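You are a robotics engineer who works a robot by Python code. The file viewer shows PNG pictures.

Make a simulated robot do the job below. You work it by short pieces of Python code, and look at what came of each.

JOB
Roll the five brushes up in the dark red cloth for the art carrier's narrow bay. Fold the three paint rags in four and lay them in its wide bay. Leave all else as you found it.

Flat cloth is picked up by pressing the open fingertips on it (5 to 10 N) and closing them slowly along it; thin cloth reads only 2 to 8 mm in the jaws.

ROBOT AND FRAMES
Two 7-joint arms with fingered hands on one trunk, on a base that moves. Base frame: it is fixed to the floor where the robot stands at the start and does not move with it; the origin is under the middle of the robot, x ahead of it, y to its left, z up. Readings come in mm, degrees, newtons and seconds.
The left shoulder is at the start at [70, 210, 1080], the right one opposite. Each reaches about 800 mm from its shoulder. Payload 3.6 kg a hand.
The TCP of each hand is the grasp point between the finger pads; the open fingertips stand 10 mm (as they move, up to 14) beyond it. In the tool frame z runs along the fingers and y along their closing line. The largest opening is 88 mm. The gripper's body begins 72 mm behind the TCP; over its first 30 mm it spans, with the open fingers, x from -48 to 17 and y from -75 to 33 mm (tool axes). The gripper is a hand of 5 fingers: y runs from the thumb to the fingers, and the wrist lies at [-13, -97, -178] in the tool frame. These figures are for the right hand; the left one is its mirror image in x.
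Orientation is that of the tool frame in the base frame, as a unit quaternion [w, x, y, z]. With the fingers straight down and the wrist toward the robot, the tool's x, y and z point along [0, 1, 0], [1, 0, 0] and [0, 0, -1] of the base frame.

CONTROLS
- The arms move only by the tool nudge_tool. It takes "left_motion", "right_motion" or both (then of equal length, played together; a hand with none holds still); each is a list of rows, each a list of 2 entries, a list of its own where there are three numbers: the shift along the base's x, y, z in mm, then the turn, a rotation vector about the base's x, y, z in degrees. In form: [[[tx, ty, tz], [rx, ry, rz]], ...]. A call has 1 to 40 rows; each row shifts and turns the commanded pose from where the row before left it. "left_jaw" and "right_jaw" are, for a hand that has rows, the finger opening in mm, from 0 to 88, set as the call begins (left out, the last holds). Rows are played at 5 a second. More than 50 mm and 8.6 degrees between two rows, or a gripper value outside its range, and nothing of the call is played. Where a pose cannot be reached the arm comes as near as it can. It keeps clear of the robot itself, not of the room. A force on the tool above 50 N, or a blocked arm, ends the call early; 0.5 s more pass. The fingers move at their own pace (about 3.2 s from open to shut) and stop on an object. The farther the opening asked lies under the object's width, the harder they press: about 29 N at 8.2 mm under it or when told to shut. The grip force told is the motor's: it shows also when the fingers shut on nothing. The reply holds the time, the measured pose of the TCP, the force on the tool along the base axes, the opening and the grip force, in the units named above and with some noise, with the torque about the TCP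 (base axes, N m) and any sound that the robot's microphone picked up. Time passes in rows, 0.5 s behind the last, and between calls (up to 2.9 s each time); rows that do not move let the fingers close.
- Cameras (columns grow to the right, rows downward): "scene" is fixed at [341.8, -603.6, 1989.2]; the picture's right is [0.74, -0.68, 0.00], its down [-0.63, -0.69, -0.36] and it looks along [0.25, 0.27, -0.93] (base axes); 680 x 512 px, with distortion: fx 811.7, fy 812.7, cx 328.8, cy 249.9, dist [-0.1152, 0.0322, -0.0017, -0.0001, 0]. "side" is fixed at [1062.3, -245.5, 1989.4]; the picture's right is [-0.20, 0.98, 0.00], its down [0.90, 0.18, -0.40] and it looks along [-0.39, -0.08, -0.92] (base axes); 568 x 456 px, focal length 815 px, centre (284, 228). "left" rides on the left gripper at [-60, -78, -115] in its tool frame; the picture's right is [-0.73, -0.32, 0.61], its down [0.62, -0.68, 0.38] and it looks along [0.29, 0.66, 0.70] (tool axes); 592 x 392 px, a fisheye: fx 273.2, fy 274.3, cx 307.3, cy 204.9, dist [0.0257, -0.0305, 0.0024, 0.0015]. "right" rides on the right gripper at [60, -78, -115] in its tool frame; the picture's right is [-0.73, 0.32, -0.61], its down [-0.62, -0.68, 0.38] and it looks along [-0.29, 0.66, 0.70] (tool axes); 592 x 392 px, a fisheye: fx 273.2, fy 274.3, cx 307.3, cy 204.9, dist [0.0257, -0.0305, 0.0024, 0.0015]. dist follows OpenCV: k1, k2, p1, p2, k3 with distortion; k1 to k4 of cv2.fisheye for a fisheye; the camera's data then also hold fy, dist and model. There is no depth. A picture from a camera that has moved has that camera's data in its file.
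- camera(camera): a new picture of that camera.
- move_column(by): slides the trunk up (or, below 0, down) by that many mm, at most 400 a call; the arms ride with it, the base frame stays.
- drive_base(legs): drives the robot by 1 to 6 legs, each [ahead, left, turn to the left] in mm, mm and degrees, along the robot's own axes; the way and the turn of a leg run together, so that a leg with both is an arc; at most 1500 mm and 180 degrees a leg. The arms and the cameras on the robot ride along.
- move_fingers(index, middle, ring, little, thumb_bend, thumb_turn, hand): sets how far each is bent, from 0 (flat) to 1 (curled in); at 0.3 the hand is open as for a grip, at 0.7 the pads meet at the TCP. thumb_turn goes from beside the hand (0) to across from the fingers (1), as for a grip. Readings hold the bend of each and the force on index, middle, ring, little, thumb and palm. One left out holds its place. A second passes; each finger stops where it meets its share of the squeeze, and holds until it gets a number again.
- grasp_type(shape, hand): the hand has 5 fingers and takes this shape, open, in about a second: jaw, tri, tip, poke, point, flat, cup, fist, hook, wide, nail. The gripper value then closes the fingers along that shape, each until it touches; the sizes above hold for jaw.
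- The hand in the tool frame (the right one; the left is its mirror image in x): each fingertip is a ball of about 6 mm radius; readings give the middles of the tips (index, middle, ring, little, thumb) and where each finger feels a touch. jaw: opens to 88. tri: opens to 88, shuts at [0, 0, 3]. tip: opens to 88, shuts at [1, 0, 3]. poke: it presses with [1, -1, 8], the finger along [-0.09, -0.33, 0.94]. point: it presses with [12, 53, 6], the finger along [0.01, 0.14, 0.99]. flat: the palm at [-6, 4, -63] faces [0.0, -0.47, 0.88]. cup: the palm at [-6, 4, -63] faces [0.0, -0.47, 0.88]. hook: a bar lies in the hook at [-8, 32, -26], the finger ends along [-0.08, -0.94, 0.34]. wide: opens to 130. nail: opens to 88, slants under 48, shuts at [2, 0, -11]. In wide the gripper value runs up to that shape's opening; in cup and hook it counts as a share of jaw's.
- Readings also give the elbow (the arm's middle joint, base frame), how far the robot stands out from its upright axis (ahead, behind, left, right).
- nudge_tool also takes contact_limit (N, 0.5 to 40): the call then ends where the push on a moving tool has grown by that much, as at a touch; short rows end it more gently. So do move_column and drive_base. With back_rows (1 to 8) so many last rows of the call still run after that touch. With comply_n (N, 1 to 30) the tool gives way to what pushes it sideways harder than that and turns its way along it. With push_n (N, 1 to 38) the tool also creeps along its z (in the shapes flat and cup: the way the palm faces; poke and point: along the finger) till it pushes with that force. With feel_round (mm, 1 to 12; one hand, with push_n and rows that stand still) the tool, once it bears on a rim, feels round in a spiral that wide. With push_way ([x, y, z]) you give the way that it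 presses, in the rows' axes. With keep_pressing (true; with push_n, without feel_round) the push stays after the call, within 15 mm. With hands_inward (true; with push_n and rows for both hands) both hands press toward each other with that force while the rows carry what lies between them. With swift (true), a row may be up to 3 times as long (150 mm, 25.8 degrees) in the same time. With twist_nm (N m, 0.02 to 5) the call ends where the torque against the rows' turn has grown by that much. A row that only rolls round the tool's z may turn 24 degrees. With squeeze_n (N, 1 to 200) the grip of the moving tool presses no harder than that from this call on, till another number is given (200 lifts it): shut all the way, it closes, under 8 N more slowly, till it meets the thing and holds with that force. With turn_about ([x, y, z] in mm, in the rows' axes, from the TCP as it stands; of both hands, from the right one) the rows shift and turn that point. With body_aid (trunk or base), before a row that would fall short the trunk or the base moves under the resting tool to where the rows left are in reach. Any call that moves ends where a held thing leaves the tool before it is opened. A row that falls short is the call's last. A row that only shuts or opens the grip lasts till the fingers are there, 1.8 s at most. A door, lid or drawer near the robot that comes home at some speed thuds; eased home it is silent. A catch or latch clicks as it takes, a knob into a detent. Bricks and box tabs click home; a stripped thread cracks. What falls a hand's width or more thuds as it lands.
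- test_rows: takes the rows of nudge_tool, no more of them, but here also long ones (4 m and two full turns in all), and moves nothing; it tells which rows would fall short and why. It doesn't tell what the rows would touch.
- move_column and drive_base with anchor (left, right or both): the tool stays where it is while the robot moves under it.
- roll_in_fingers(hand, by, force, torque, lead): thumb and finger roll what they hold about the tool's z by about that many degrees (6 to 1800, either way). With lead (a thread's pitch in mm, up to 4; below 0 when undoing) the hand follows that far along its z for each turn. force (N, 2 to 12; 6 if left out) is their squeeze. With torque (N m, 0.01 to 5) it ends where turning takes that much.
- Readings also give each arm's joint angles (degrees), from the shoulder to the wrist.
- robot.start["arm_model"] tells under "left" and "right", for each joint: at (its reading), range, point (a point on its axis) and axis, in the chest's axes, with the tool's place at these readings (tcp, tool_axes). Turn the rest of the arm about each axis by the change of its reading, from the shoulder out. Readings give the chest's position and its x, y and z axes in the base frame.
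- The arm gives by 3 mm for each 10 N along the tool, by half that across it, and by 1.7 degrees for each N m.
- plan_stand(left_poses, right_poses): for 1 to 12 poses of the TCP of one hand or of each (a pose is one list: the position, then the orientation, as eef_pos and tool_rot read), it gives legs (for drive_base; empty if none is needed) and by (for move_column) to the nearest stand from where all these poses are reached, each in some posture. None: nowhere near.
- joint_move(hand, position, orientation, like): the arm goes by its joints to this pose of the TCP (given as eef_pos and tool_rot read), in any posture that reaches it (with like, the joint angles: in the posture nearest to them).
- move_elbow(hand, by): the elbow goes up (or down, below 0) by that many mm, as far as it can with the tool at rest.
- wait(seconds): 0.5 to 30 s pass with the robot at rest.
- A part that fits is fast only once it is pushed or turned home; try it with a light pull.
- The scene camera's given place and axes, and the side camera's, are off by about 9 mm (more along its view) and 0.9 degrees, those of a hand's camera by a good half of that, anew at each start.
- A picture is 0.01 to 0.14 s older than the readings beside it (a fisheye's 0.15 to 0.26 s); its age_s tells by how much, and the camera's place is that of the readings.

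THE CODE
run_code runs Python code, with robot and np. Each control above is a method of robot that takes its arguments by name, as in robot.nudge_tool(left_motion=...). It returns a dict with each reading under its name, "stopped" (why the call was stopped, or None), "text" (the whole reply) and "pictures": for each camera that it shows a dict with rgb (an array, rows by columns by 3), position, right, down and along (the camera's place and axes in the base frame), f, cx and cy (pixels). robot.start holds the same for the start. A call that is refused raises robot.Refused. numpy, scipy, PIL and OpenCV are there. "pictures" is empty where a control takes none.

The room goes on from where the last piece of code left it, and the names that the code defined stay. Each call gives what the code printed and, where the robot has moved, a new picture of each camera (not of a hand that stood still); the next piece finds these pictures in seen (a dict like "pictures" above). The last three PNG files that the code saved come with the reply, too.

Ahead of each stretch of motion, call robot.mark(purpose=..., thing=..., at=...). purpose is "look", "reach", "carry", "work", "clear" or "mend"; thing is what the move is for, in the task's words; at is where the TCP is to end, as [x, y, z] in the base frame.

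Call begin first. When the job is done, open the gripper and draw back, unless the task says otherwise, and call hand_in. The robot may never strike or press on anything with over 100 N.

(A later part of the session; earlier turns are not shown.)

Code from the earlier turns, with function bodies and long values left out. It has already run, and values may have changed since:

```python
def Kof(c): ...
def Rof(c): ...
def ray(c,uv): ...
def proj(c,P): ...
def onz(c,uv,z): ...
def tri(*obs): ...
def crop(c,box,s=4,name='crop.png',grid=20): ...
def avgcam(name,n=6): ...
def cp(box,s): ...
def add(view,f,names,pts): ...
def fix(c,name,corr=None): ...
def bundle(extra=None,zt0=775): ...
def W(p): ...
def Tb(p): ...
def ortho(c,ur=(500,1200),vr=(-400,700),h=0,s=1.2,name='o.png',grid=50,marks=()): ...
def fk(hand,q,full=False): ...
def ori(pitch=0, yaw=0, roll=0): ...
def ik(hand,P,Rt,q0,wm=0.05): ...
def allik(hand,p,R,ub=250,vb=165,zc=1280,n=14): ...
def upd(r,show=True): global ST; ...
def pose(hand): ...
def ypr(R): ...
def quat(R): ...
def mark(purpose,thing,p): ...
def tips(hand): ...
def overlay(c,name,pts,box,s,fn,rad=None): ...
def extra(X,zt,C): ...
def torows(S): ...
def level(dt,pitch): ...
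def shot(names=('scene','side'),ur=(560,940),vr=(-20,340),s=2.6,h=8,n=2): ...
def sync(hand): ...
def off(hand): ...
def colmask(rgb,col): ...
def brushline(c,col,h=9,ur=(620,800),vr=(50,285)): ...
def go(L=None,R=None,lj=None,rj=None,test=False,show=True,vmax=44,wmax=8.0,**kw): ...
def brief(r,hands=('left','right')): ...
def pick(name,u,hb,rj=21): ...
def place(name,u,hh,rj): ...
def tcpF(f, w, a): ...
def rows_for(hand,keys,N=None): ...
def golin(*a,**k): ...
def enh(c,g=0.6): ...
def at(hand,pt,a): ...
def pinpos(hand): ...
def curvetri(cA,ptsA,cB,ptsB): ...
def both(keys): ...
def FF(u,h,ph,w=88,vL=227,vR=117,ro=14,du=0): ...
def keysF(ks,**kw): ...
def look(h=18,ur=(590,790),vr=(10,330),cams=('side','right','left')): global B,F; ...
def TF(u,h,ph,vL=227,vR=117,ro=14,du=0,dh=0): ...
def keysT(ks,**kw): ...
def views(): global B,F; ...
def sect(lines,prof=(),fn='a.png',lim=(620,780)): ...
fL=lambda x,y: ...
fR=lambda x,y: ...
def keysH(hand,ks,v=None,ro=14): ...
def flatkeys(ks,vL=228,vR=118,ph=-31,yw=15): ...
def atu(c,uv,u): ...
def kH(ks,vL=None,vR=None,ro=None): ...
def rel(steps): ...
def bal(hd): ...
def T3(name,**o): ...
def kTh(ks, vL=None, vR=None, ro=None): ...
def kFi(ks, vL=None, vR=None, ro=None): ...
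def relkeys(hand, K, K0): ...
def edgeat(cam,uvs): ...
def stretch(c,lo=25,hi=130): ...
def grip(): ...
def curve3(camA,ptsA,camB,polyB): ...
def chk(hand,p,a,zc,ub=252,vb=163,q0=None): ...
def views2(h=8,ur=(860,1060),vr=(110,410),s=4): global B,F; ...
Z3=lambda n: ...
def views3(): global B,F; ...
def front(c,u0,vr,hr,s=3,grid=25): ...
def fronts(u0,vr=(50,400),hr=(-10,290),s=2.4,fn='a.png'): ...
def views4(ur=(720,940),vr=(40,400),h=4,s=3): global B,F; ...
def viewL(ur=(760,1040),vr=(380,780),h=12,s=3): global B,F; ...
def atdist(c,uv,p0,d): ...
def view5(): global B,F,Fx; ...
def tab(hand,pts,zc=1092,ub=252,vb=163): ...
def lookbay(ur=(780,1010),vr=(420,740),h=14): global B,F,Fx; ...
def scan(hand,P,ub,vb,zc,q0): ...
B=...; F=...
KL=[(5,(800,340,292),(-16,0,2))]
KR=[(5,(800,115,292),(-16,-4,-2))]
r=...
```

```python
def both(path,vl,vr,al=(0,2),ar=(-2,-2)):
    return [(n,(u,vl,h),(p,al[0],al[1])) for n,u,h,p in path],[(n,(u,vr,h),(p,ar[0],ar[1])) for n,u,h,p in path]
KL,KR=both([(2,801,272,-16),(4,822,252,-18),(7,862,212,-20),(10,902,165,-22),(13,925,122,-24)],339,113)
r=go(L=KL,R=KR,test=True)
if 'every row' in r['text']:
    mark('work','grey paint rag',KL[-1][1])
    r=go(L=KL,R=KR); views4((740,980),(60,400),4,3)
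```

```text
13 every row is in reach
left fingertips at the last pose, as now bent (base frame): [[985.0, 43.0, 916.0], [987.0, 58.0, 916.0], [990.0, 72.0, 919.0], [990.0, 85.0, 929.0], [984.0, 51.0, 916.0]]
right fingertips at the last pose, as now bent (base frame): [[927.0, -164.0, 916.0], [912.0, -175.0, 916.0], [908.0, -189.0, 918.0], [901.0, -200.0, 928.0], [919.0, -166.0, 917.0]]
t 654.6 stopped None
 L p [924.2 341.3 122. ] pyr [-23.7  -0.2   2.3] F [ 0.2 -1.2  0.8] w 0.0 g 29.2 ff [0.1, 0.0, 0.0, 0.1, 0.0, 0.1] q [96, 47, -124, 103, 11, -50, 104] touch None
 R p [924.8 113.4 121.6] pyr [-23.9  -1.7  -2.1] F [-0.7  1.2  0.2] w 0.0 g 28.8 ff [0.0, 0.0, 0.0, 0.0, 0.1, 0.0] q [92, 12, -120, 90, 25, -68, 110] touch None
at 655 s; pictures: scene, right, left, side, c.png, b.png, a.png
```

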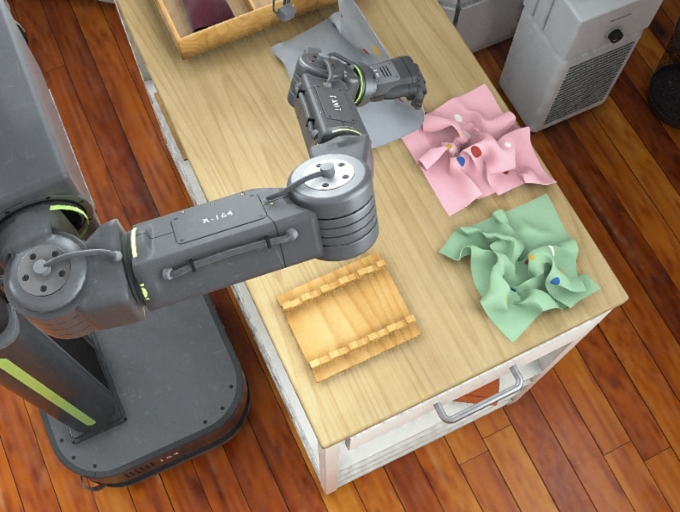

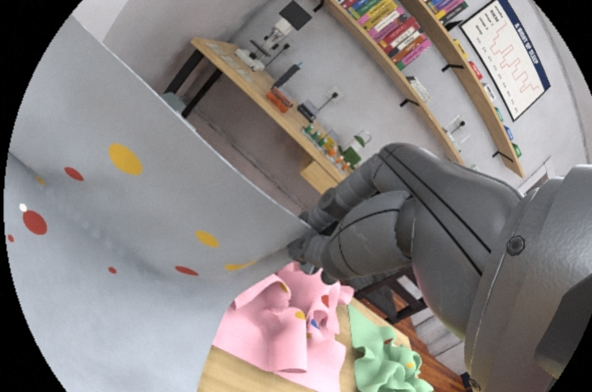

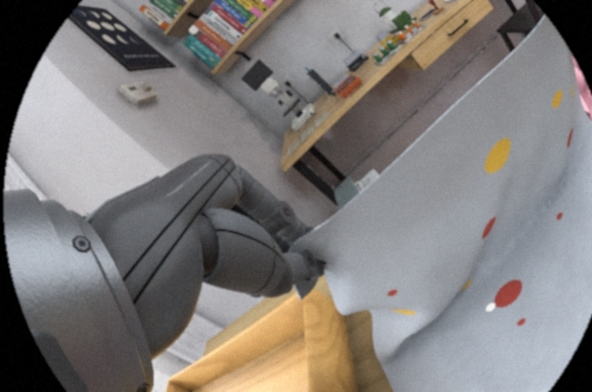

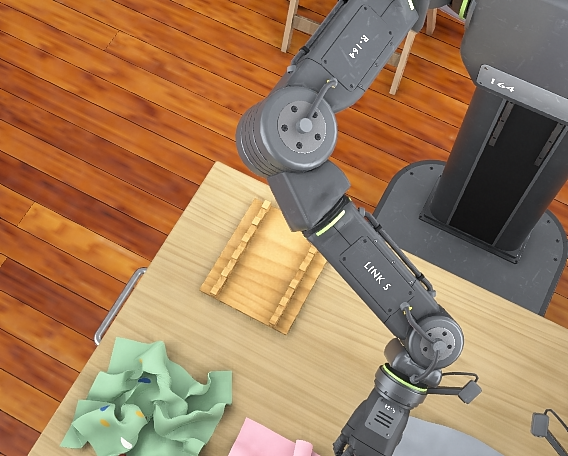

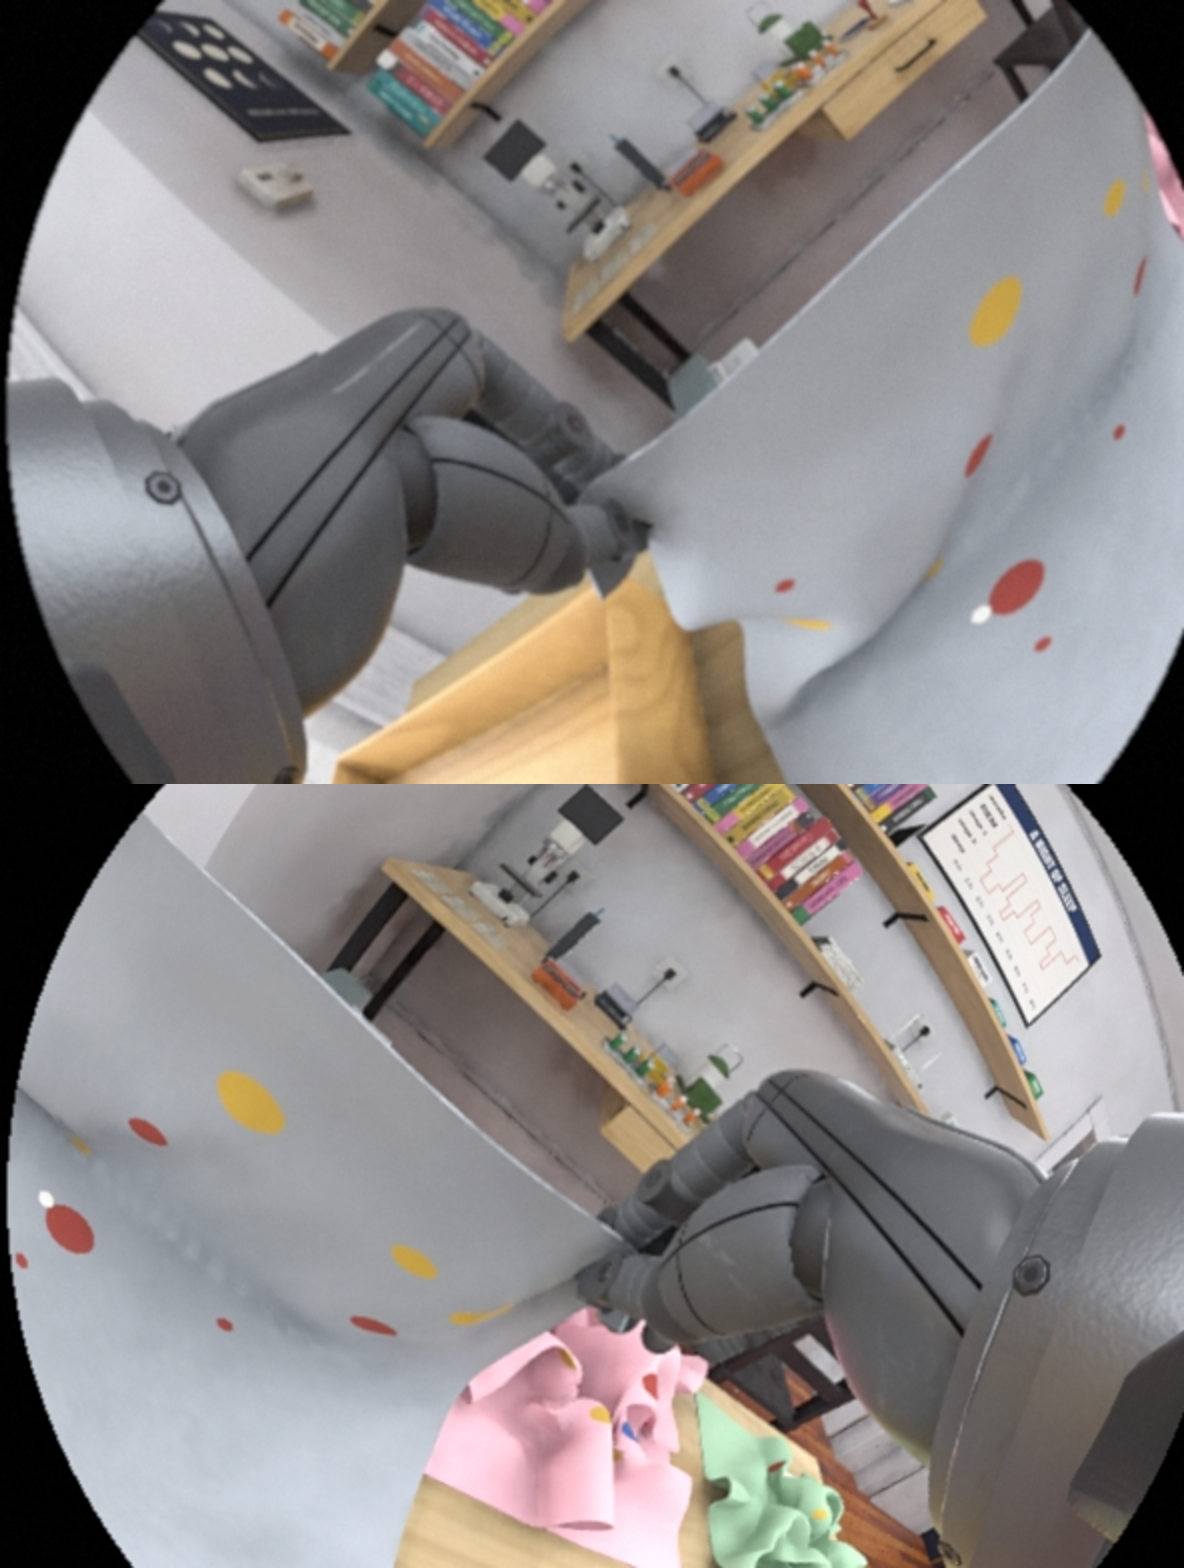

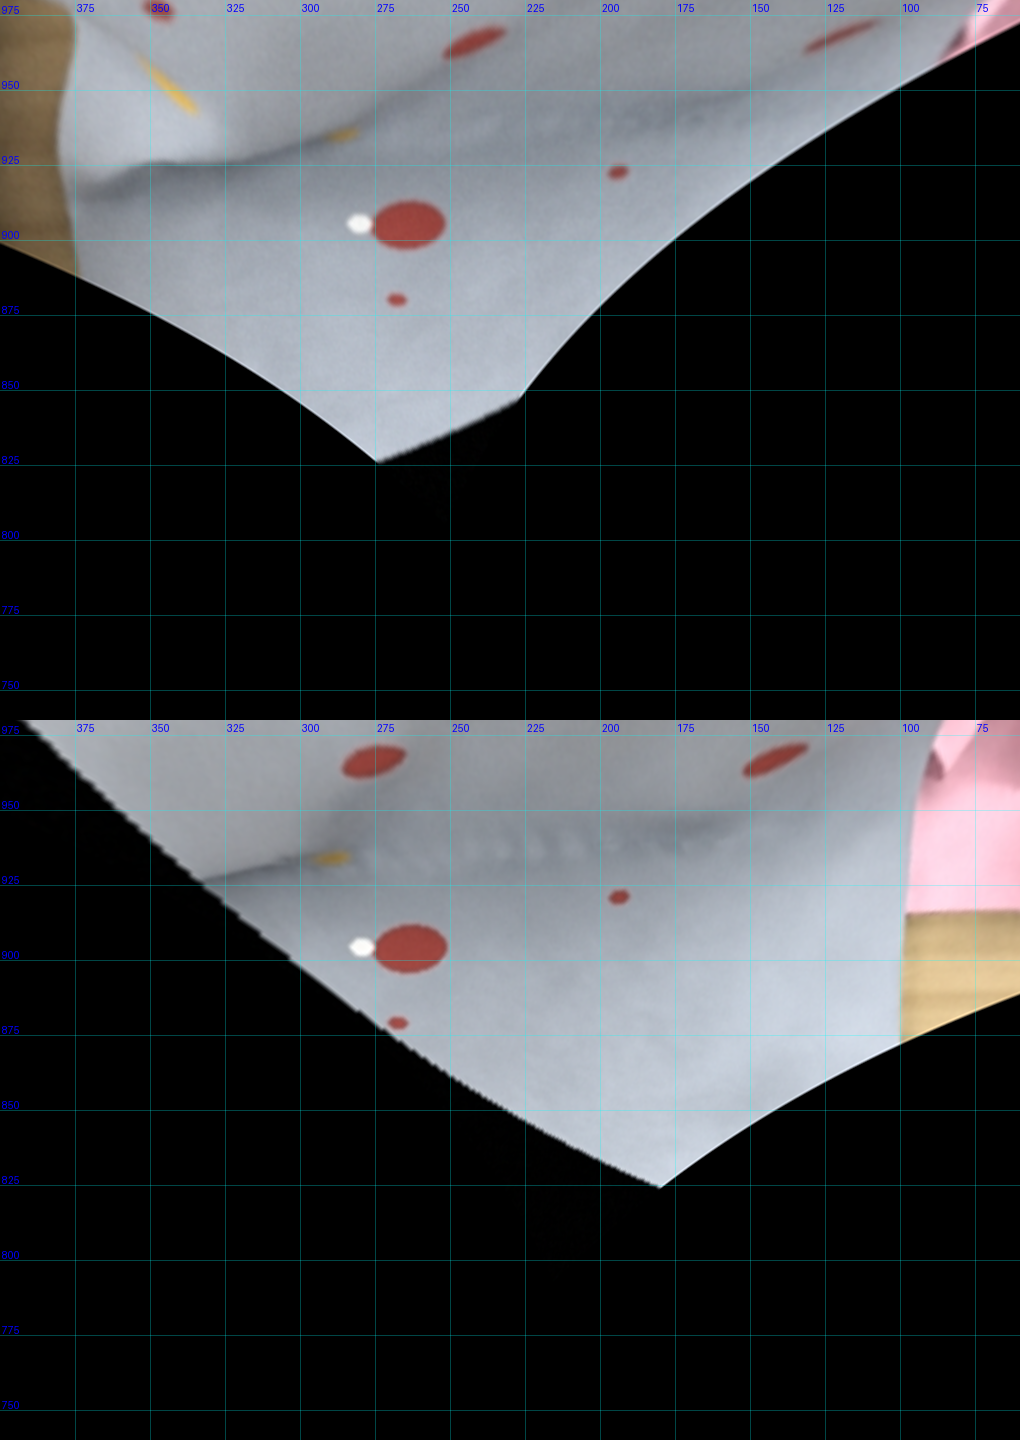

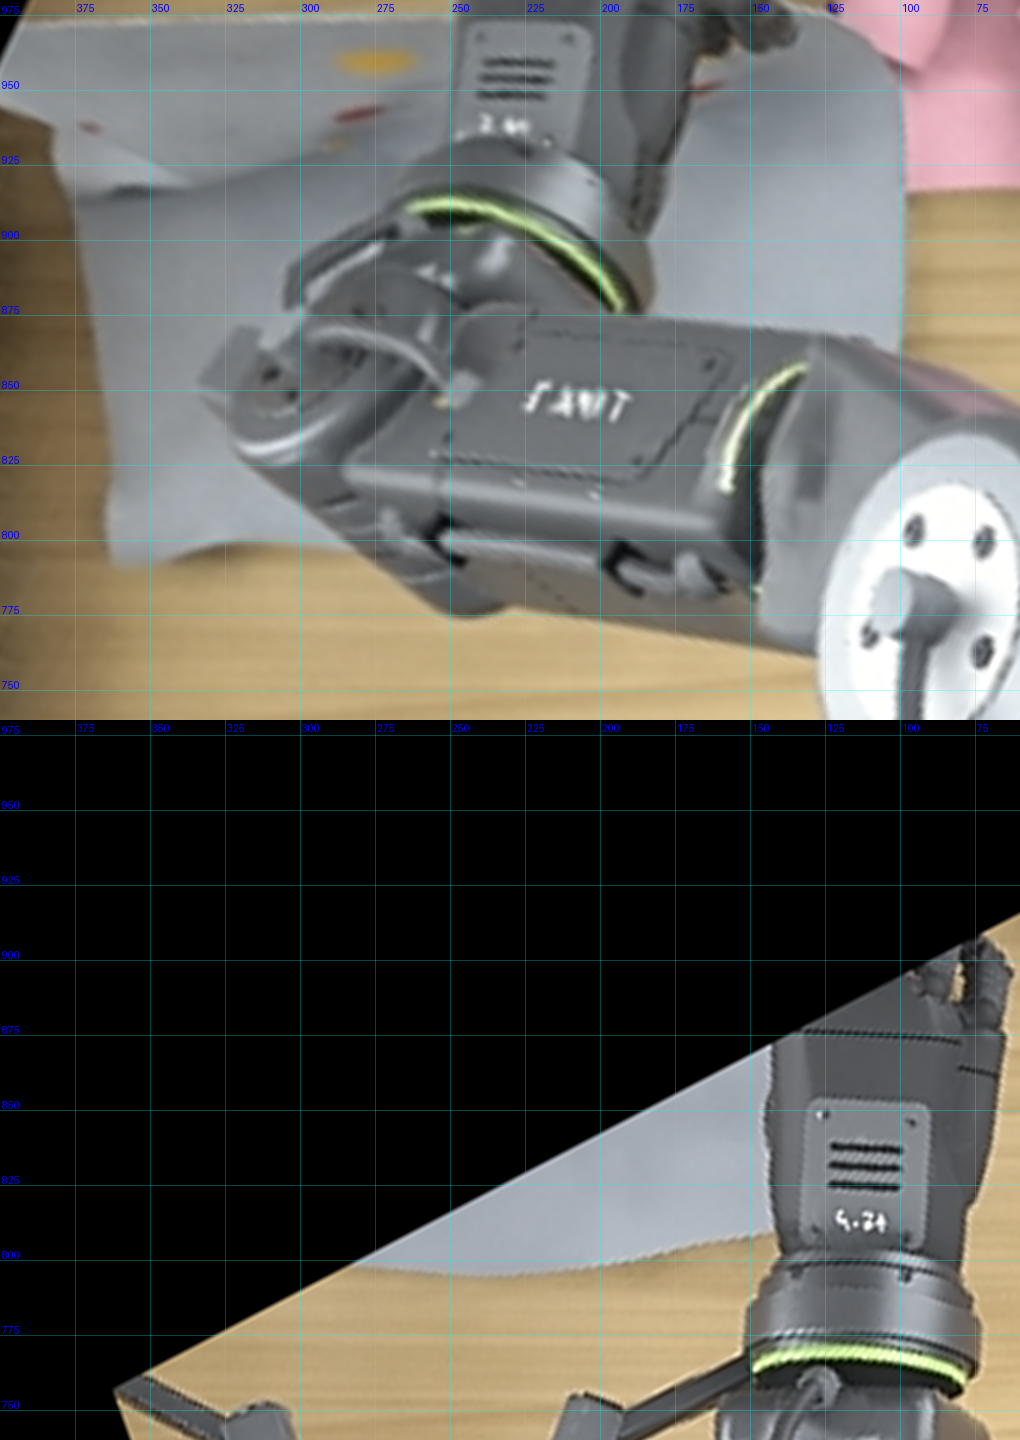

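```python
KL=[(2,(908,339,104),(-25,0,4)),(5,(876,339,78),(-27,0,6)),(8,(846,339,52),(-29,0,8)),(11,(822,338,29),(-30,0,8))]
KR=[(2,(916,113,104),(-25,0,-3)),(5,(891,113,78),(-27,2,-4)),(8,(864,113,52),(-29,4,-5)),(11,(841,113,29),(-30,4,-5))]
r=go(L=KL,R=KR,test=True)
if 'every row' in r['text']:
    mark('work','grey paint rag',KL[-1][1])
    r=go(L=KL,R=KR); views4((740,980),(60,400),4,3)
```

```text
11 every row is in reach
left fingertips at the last pose, as now bent (base frame): [[887.0, 73.0, 823.0], [888.0, 88.0, 824.0], [890.0, 102.0, 828.0], [889.0, 114.0, 839.0], [885.0, 81.0, 823.0]]
right fingertips at the last pose, as now bent (base frame): [[846.0, -138.0, 823.0], [833.0, -151.0, 823.0], [829.0, -164.0, 826.0], [823.0, -175.0, 836.0], [839.0, -141.0, 824.0]]
t 657.5 stopped None
 L p [821.6 340.3  29.3] pyr [-29.6   0.    8. ] F [ 1.4 -1.1  0.8] w 0.0 g 28.9 ff [0.0, 0.0, 0.1, 0.0, 0.0, 0.0] q [70, 51, -118, 114, -17, -72, 110] touch None
 R p [840.8 112.8  28.8] pyr [-29.7   4.1  -5. ] F [-0.4  1.4 -0.3] w 0.0 g 29.2 ff [0.0, 0.0, 0.1, 0.0, 0.0, 0.1] q [83, 9, -132, 98, 6, -81, 126] touch None
at 658 s; pictures: scene, right, left, side, c.png, b.png, a.png
```

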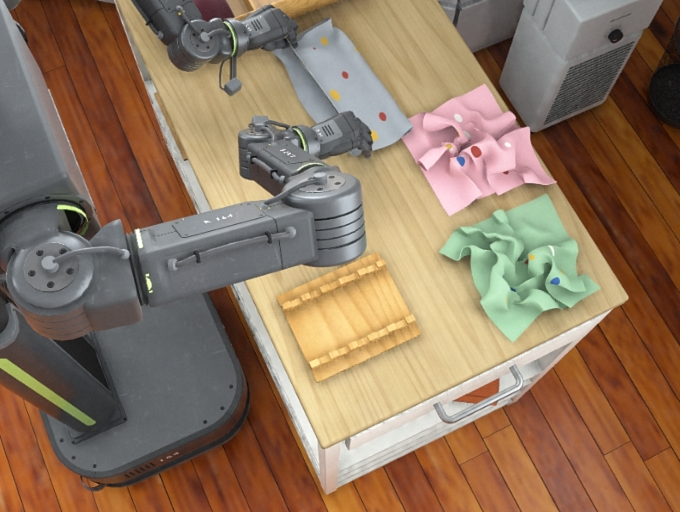

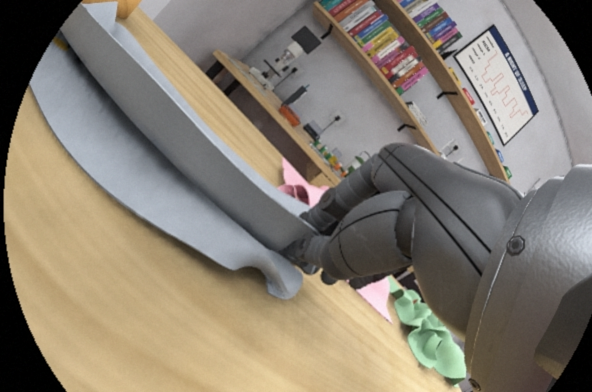

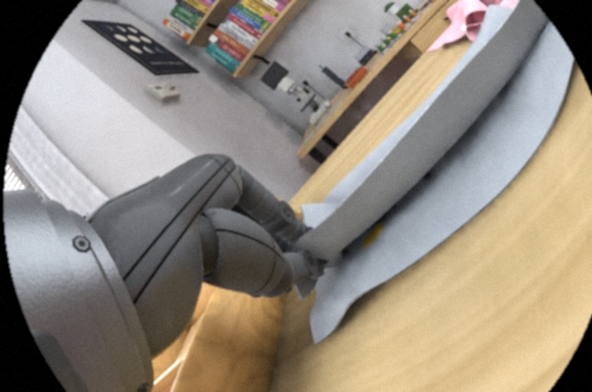

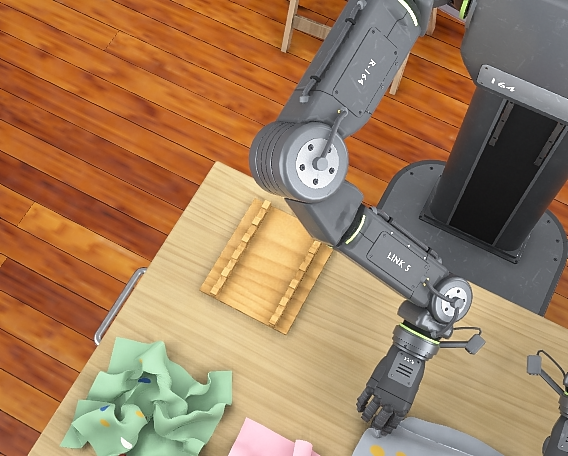

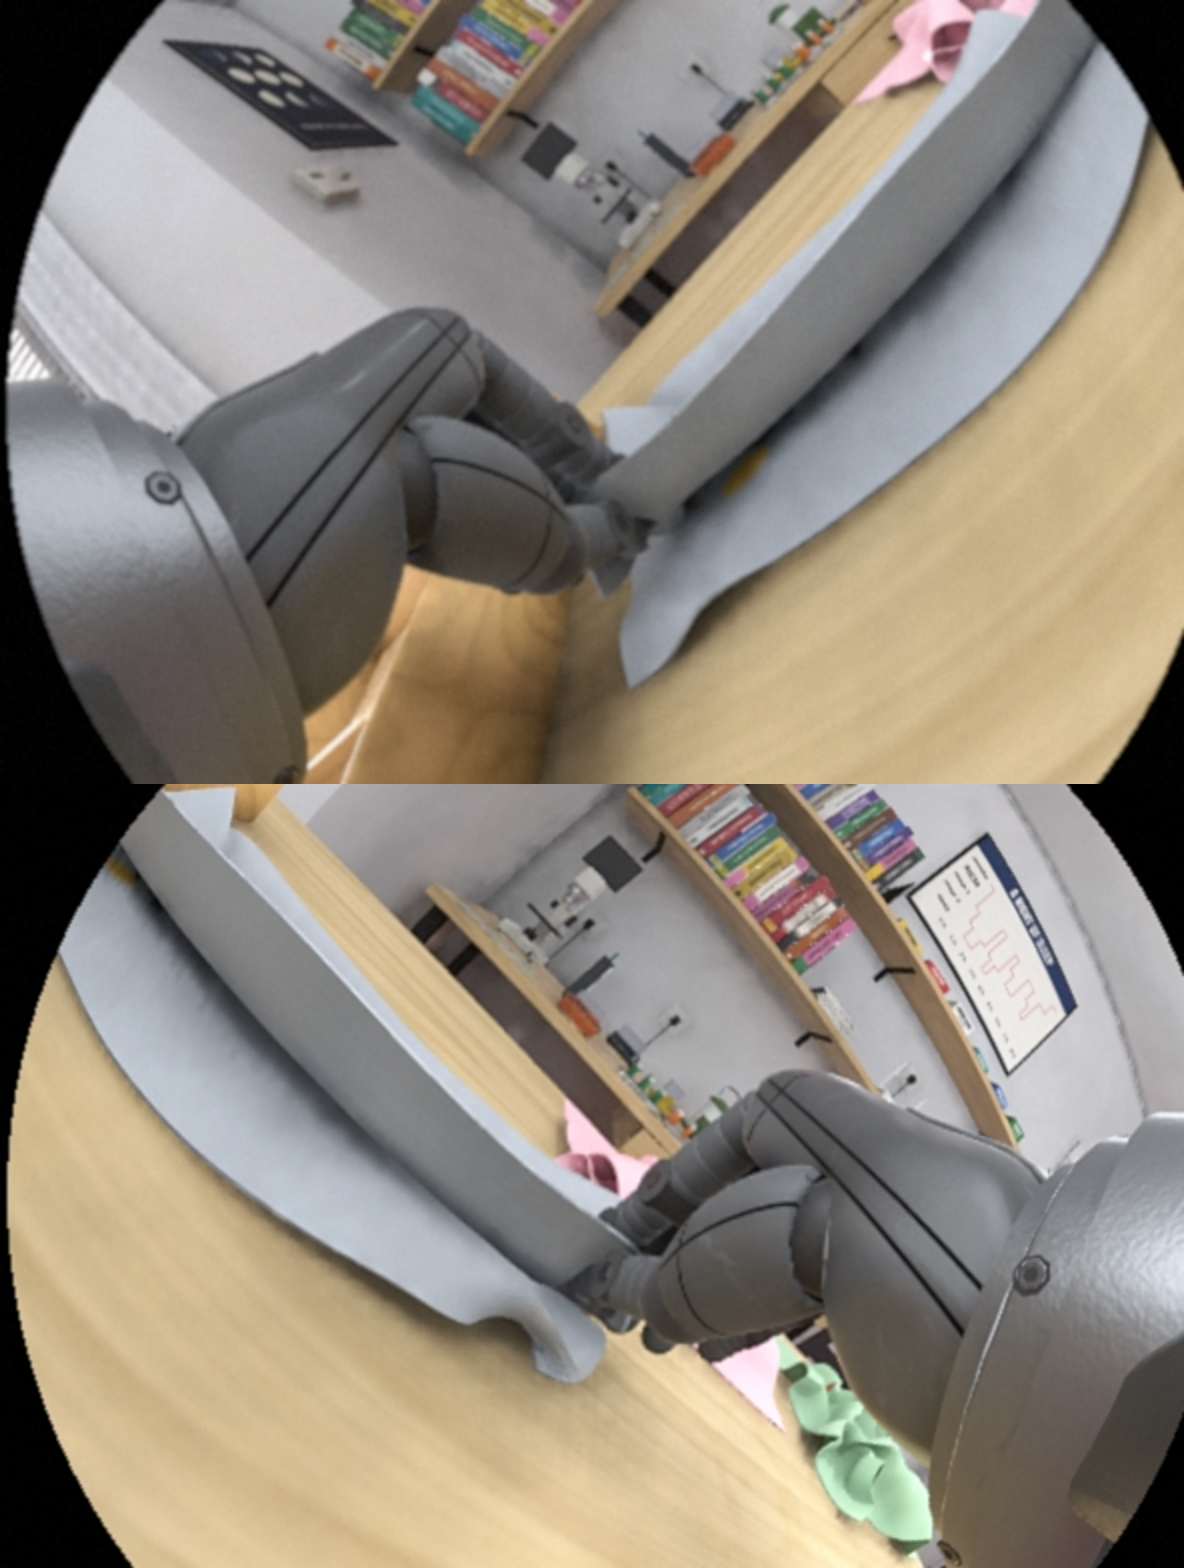

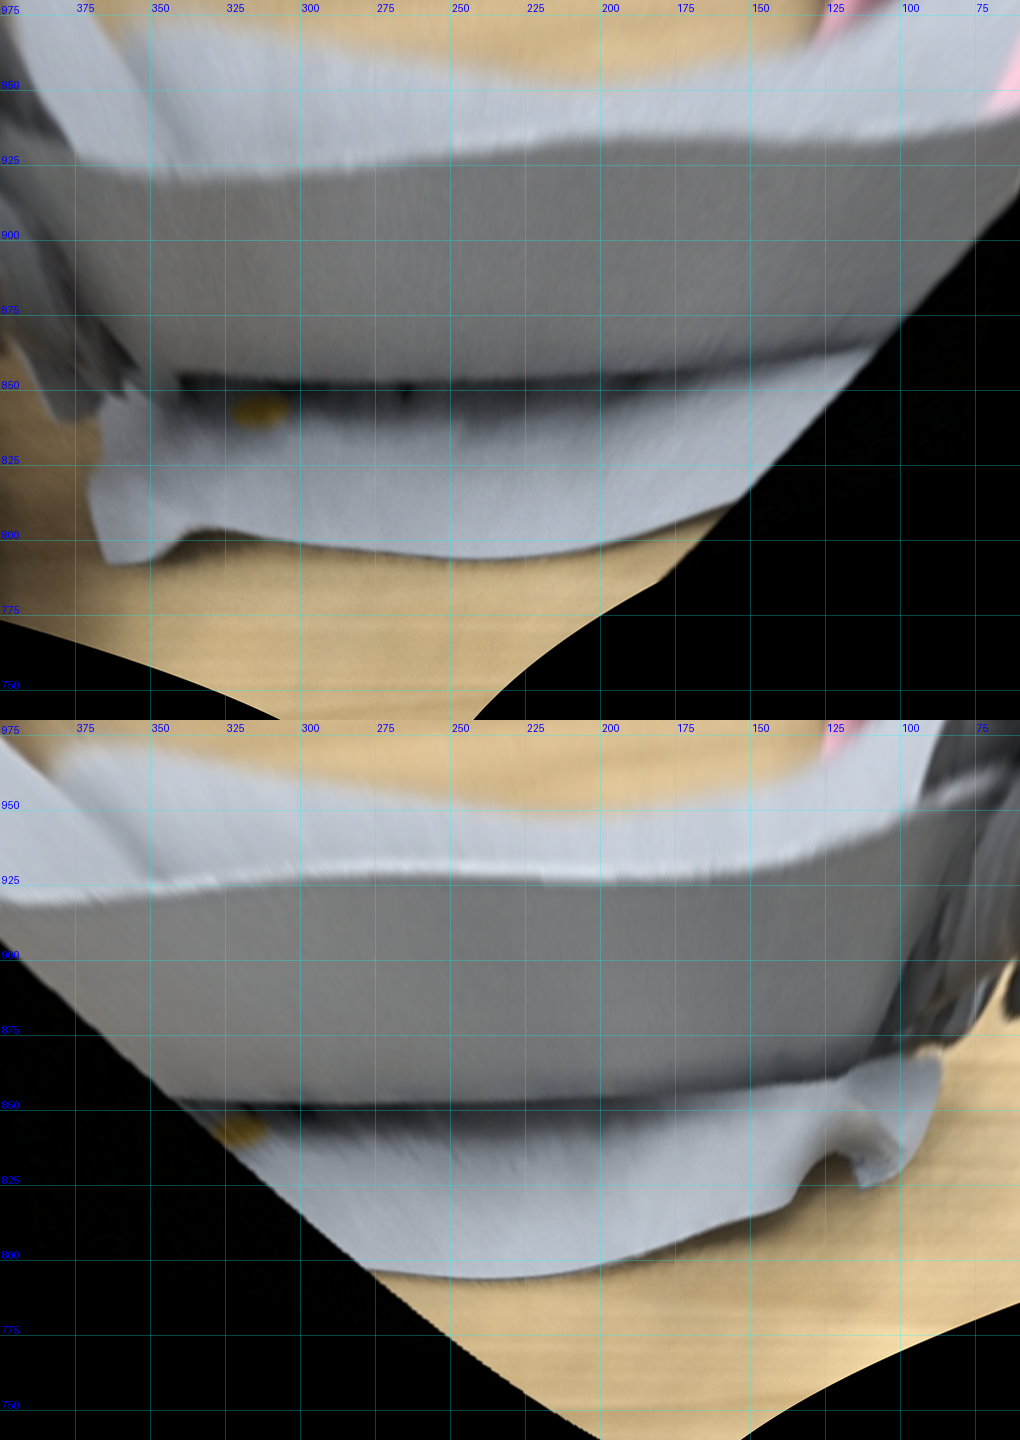

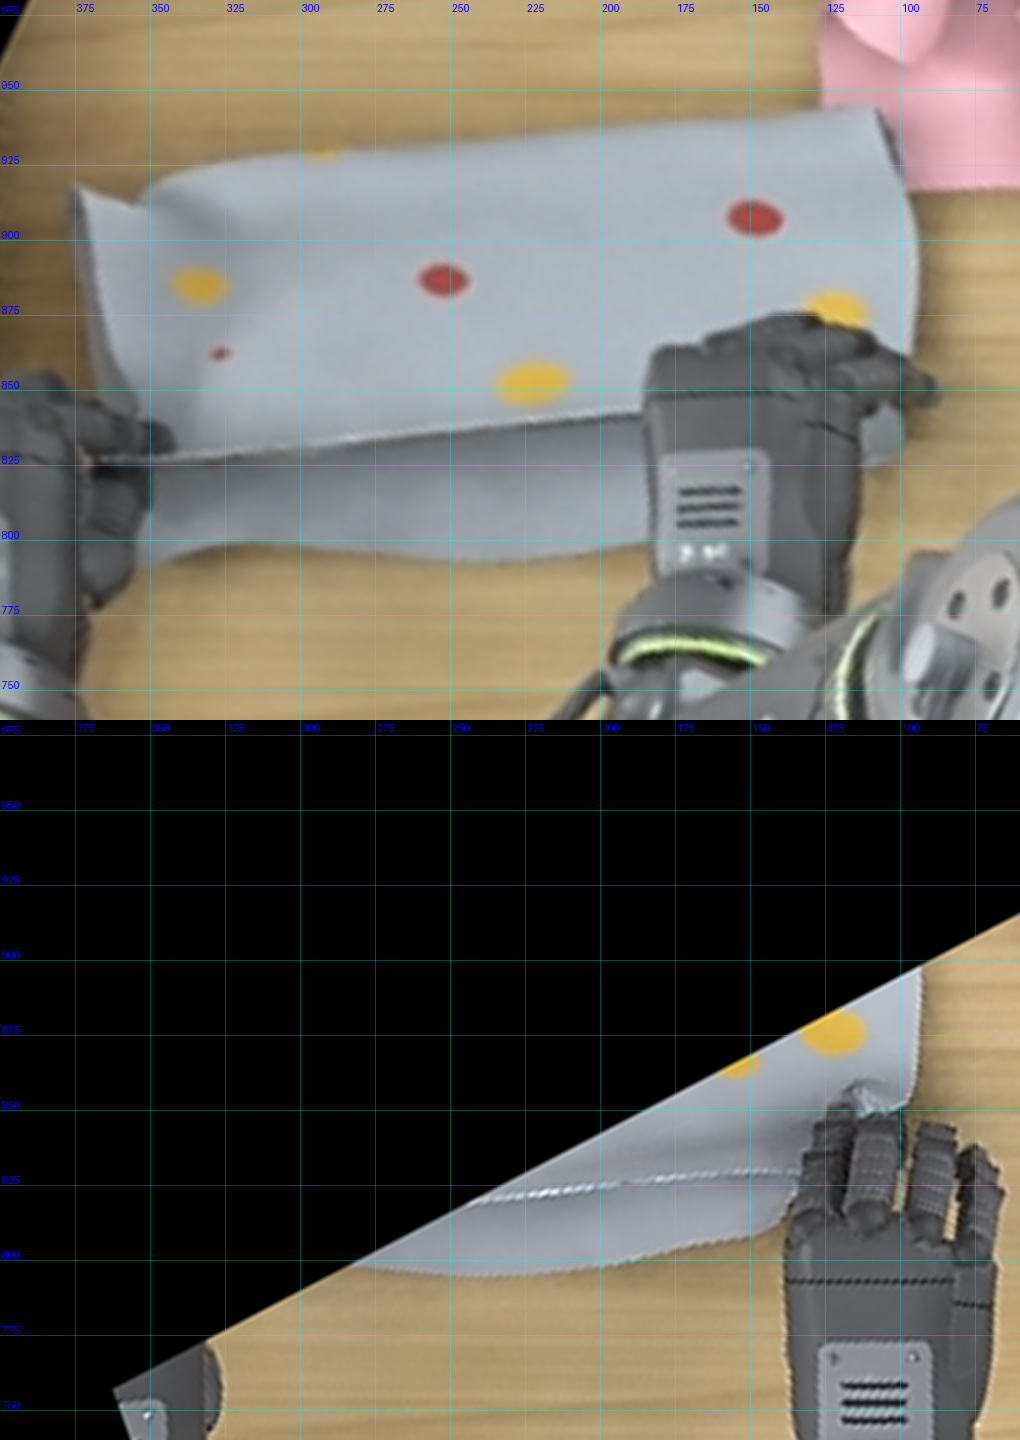

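```python
KL=[(3,(819,338,30),(-30,0,8)),(6,(804,338,38),(-29,0,7)),(9,(808,334,80),(-22,-18,4)),(14,(860,320,112),(-10,-58,2)),(18,(900,305,110),(0,-90,3))]
KR=[(3,(838,113,30),(-30,4,-5)),(6,(822,113,38),(-29,4,-5)),(9,(815,118,80),(-22,22,-3)),(14,(812,140,112),(-10,60,-1)),(18,(815,160,110),(0,90,0))]
r=go(L=KL,R=KR,test=True)
if 'every row' in r['text']:
    mark('clear','grey paint rag',KL[-1][1])
    r=go(L=KL,R=KR,lj=56,rj=56); views4((740,980),(60,400),4,3)
```

```text
25 every row is in reach
left fingertips at the last pose, as now bent (base frame): [[944.0, 25.0, 903.0], [959.0, 23.0, 904.0], [972.0, 18.0, 908.0], [984.0, 14.0, 919.0], [952.0, 26.0, 905.0]]
right fingertips at the last pose, as now bent (base frame): [[821.0, -82.0, 902.0], [834.0, -96.0, 905.0], [847.0, -99.0, 906.0], [860.0, -101.0, 916.0], [825.0, -89.0, 905.0]]
t 664.5 stopped None
 L p [900.1 306.2 110.6] pyr [  0.  -90.1   3.1] F [-0.4 -0.   0.7] w 55.4 g 0.2 ff [0.0, 0.1, 0.0, 0.1, 0.0, 0.1] q [96, 33, -124, 61, -28, 55, 90] touch None
 R p [815.4 159.6 109.9] pyr [ 0.1 90.3  0.2] F [ 0.5 -0.7 -0.7] w 53.5 g 0.1 ff [0.0, 0.0, 0.0, 0.1, 0.1, 0.0] q [105, 10, -134, 81, -21, 30, 112] touch None
at 664 s; pictures: scene, right, left, side, c.png, b.png, a.png
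```

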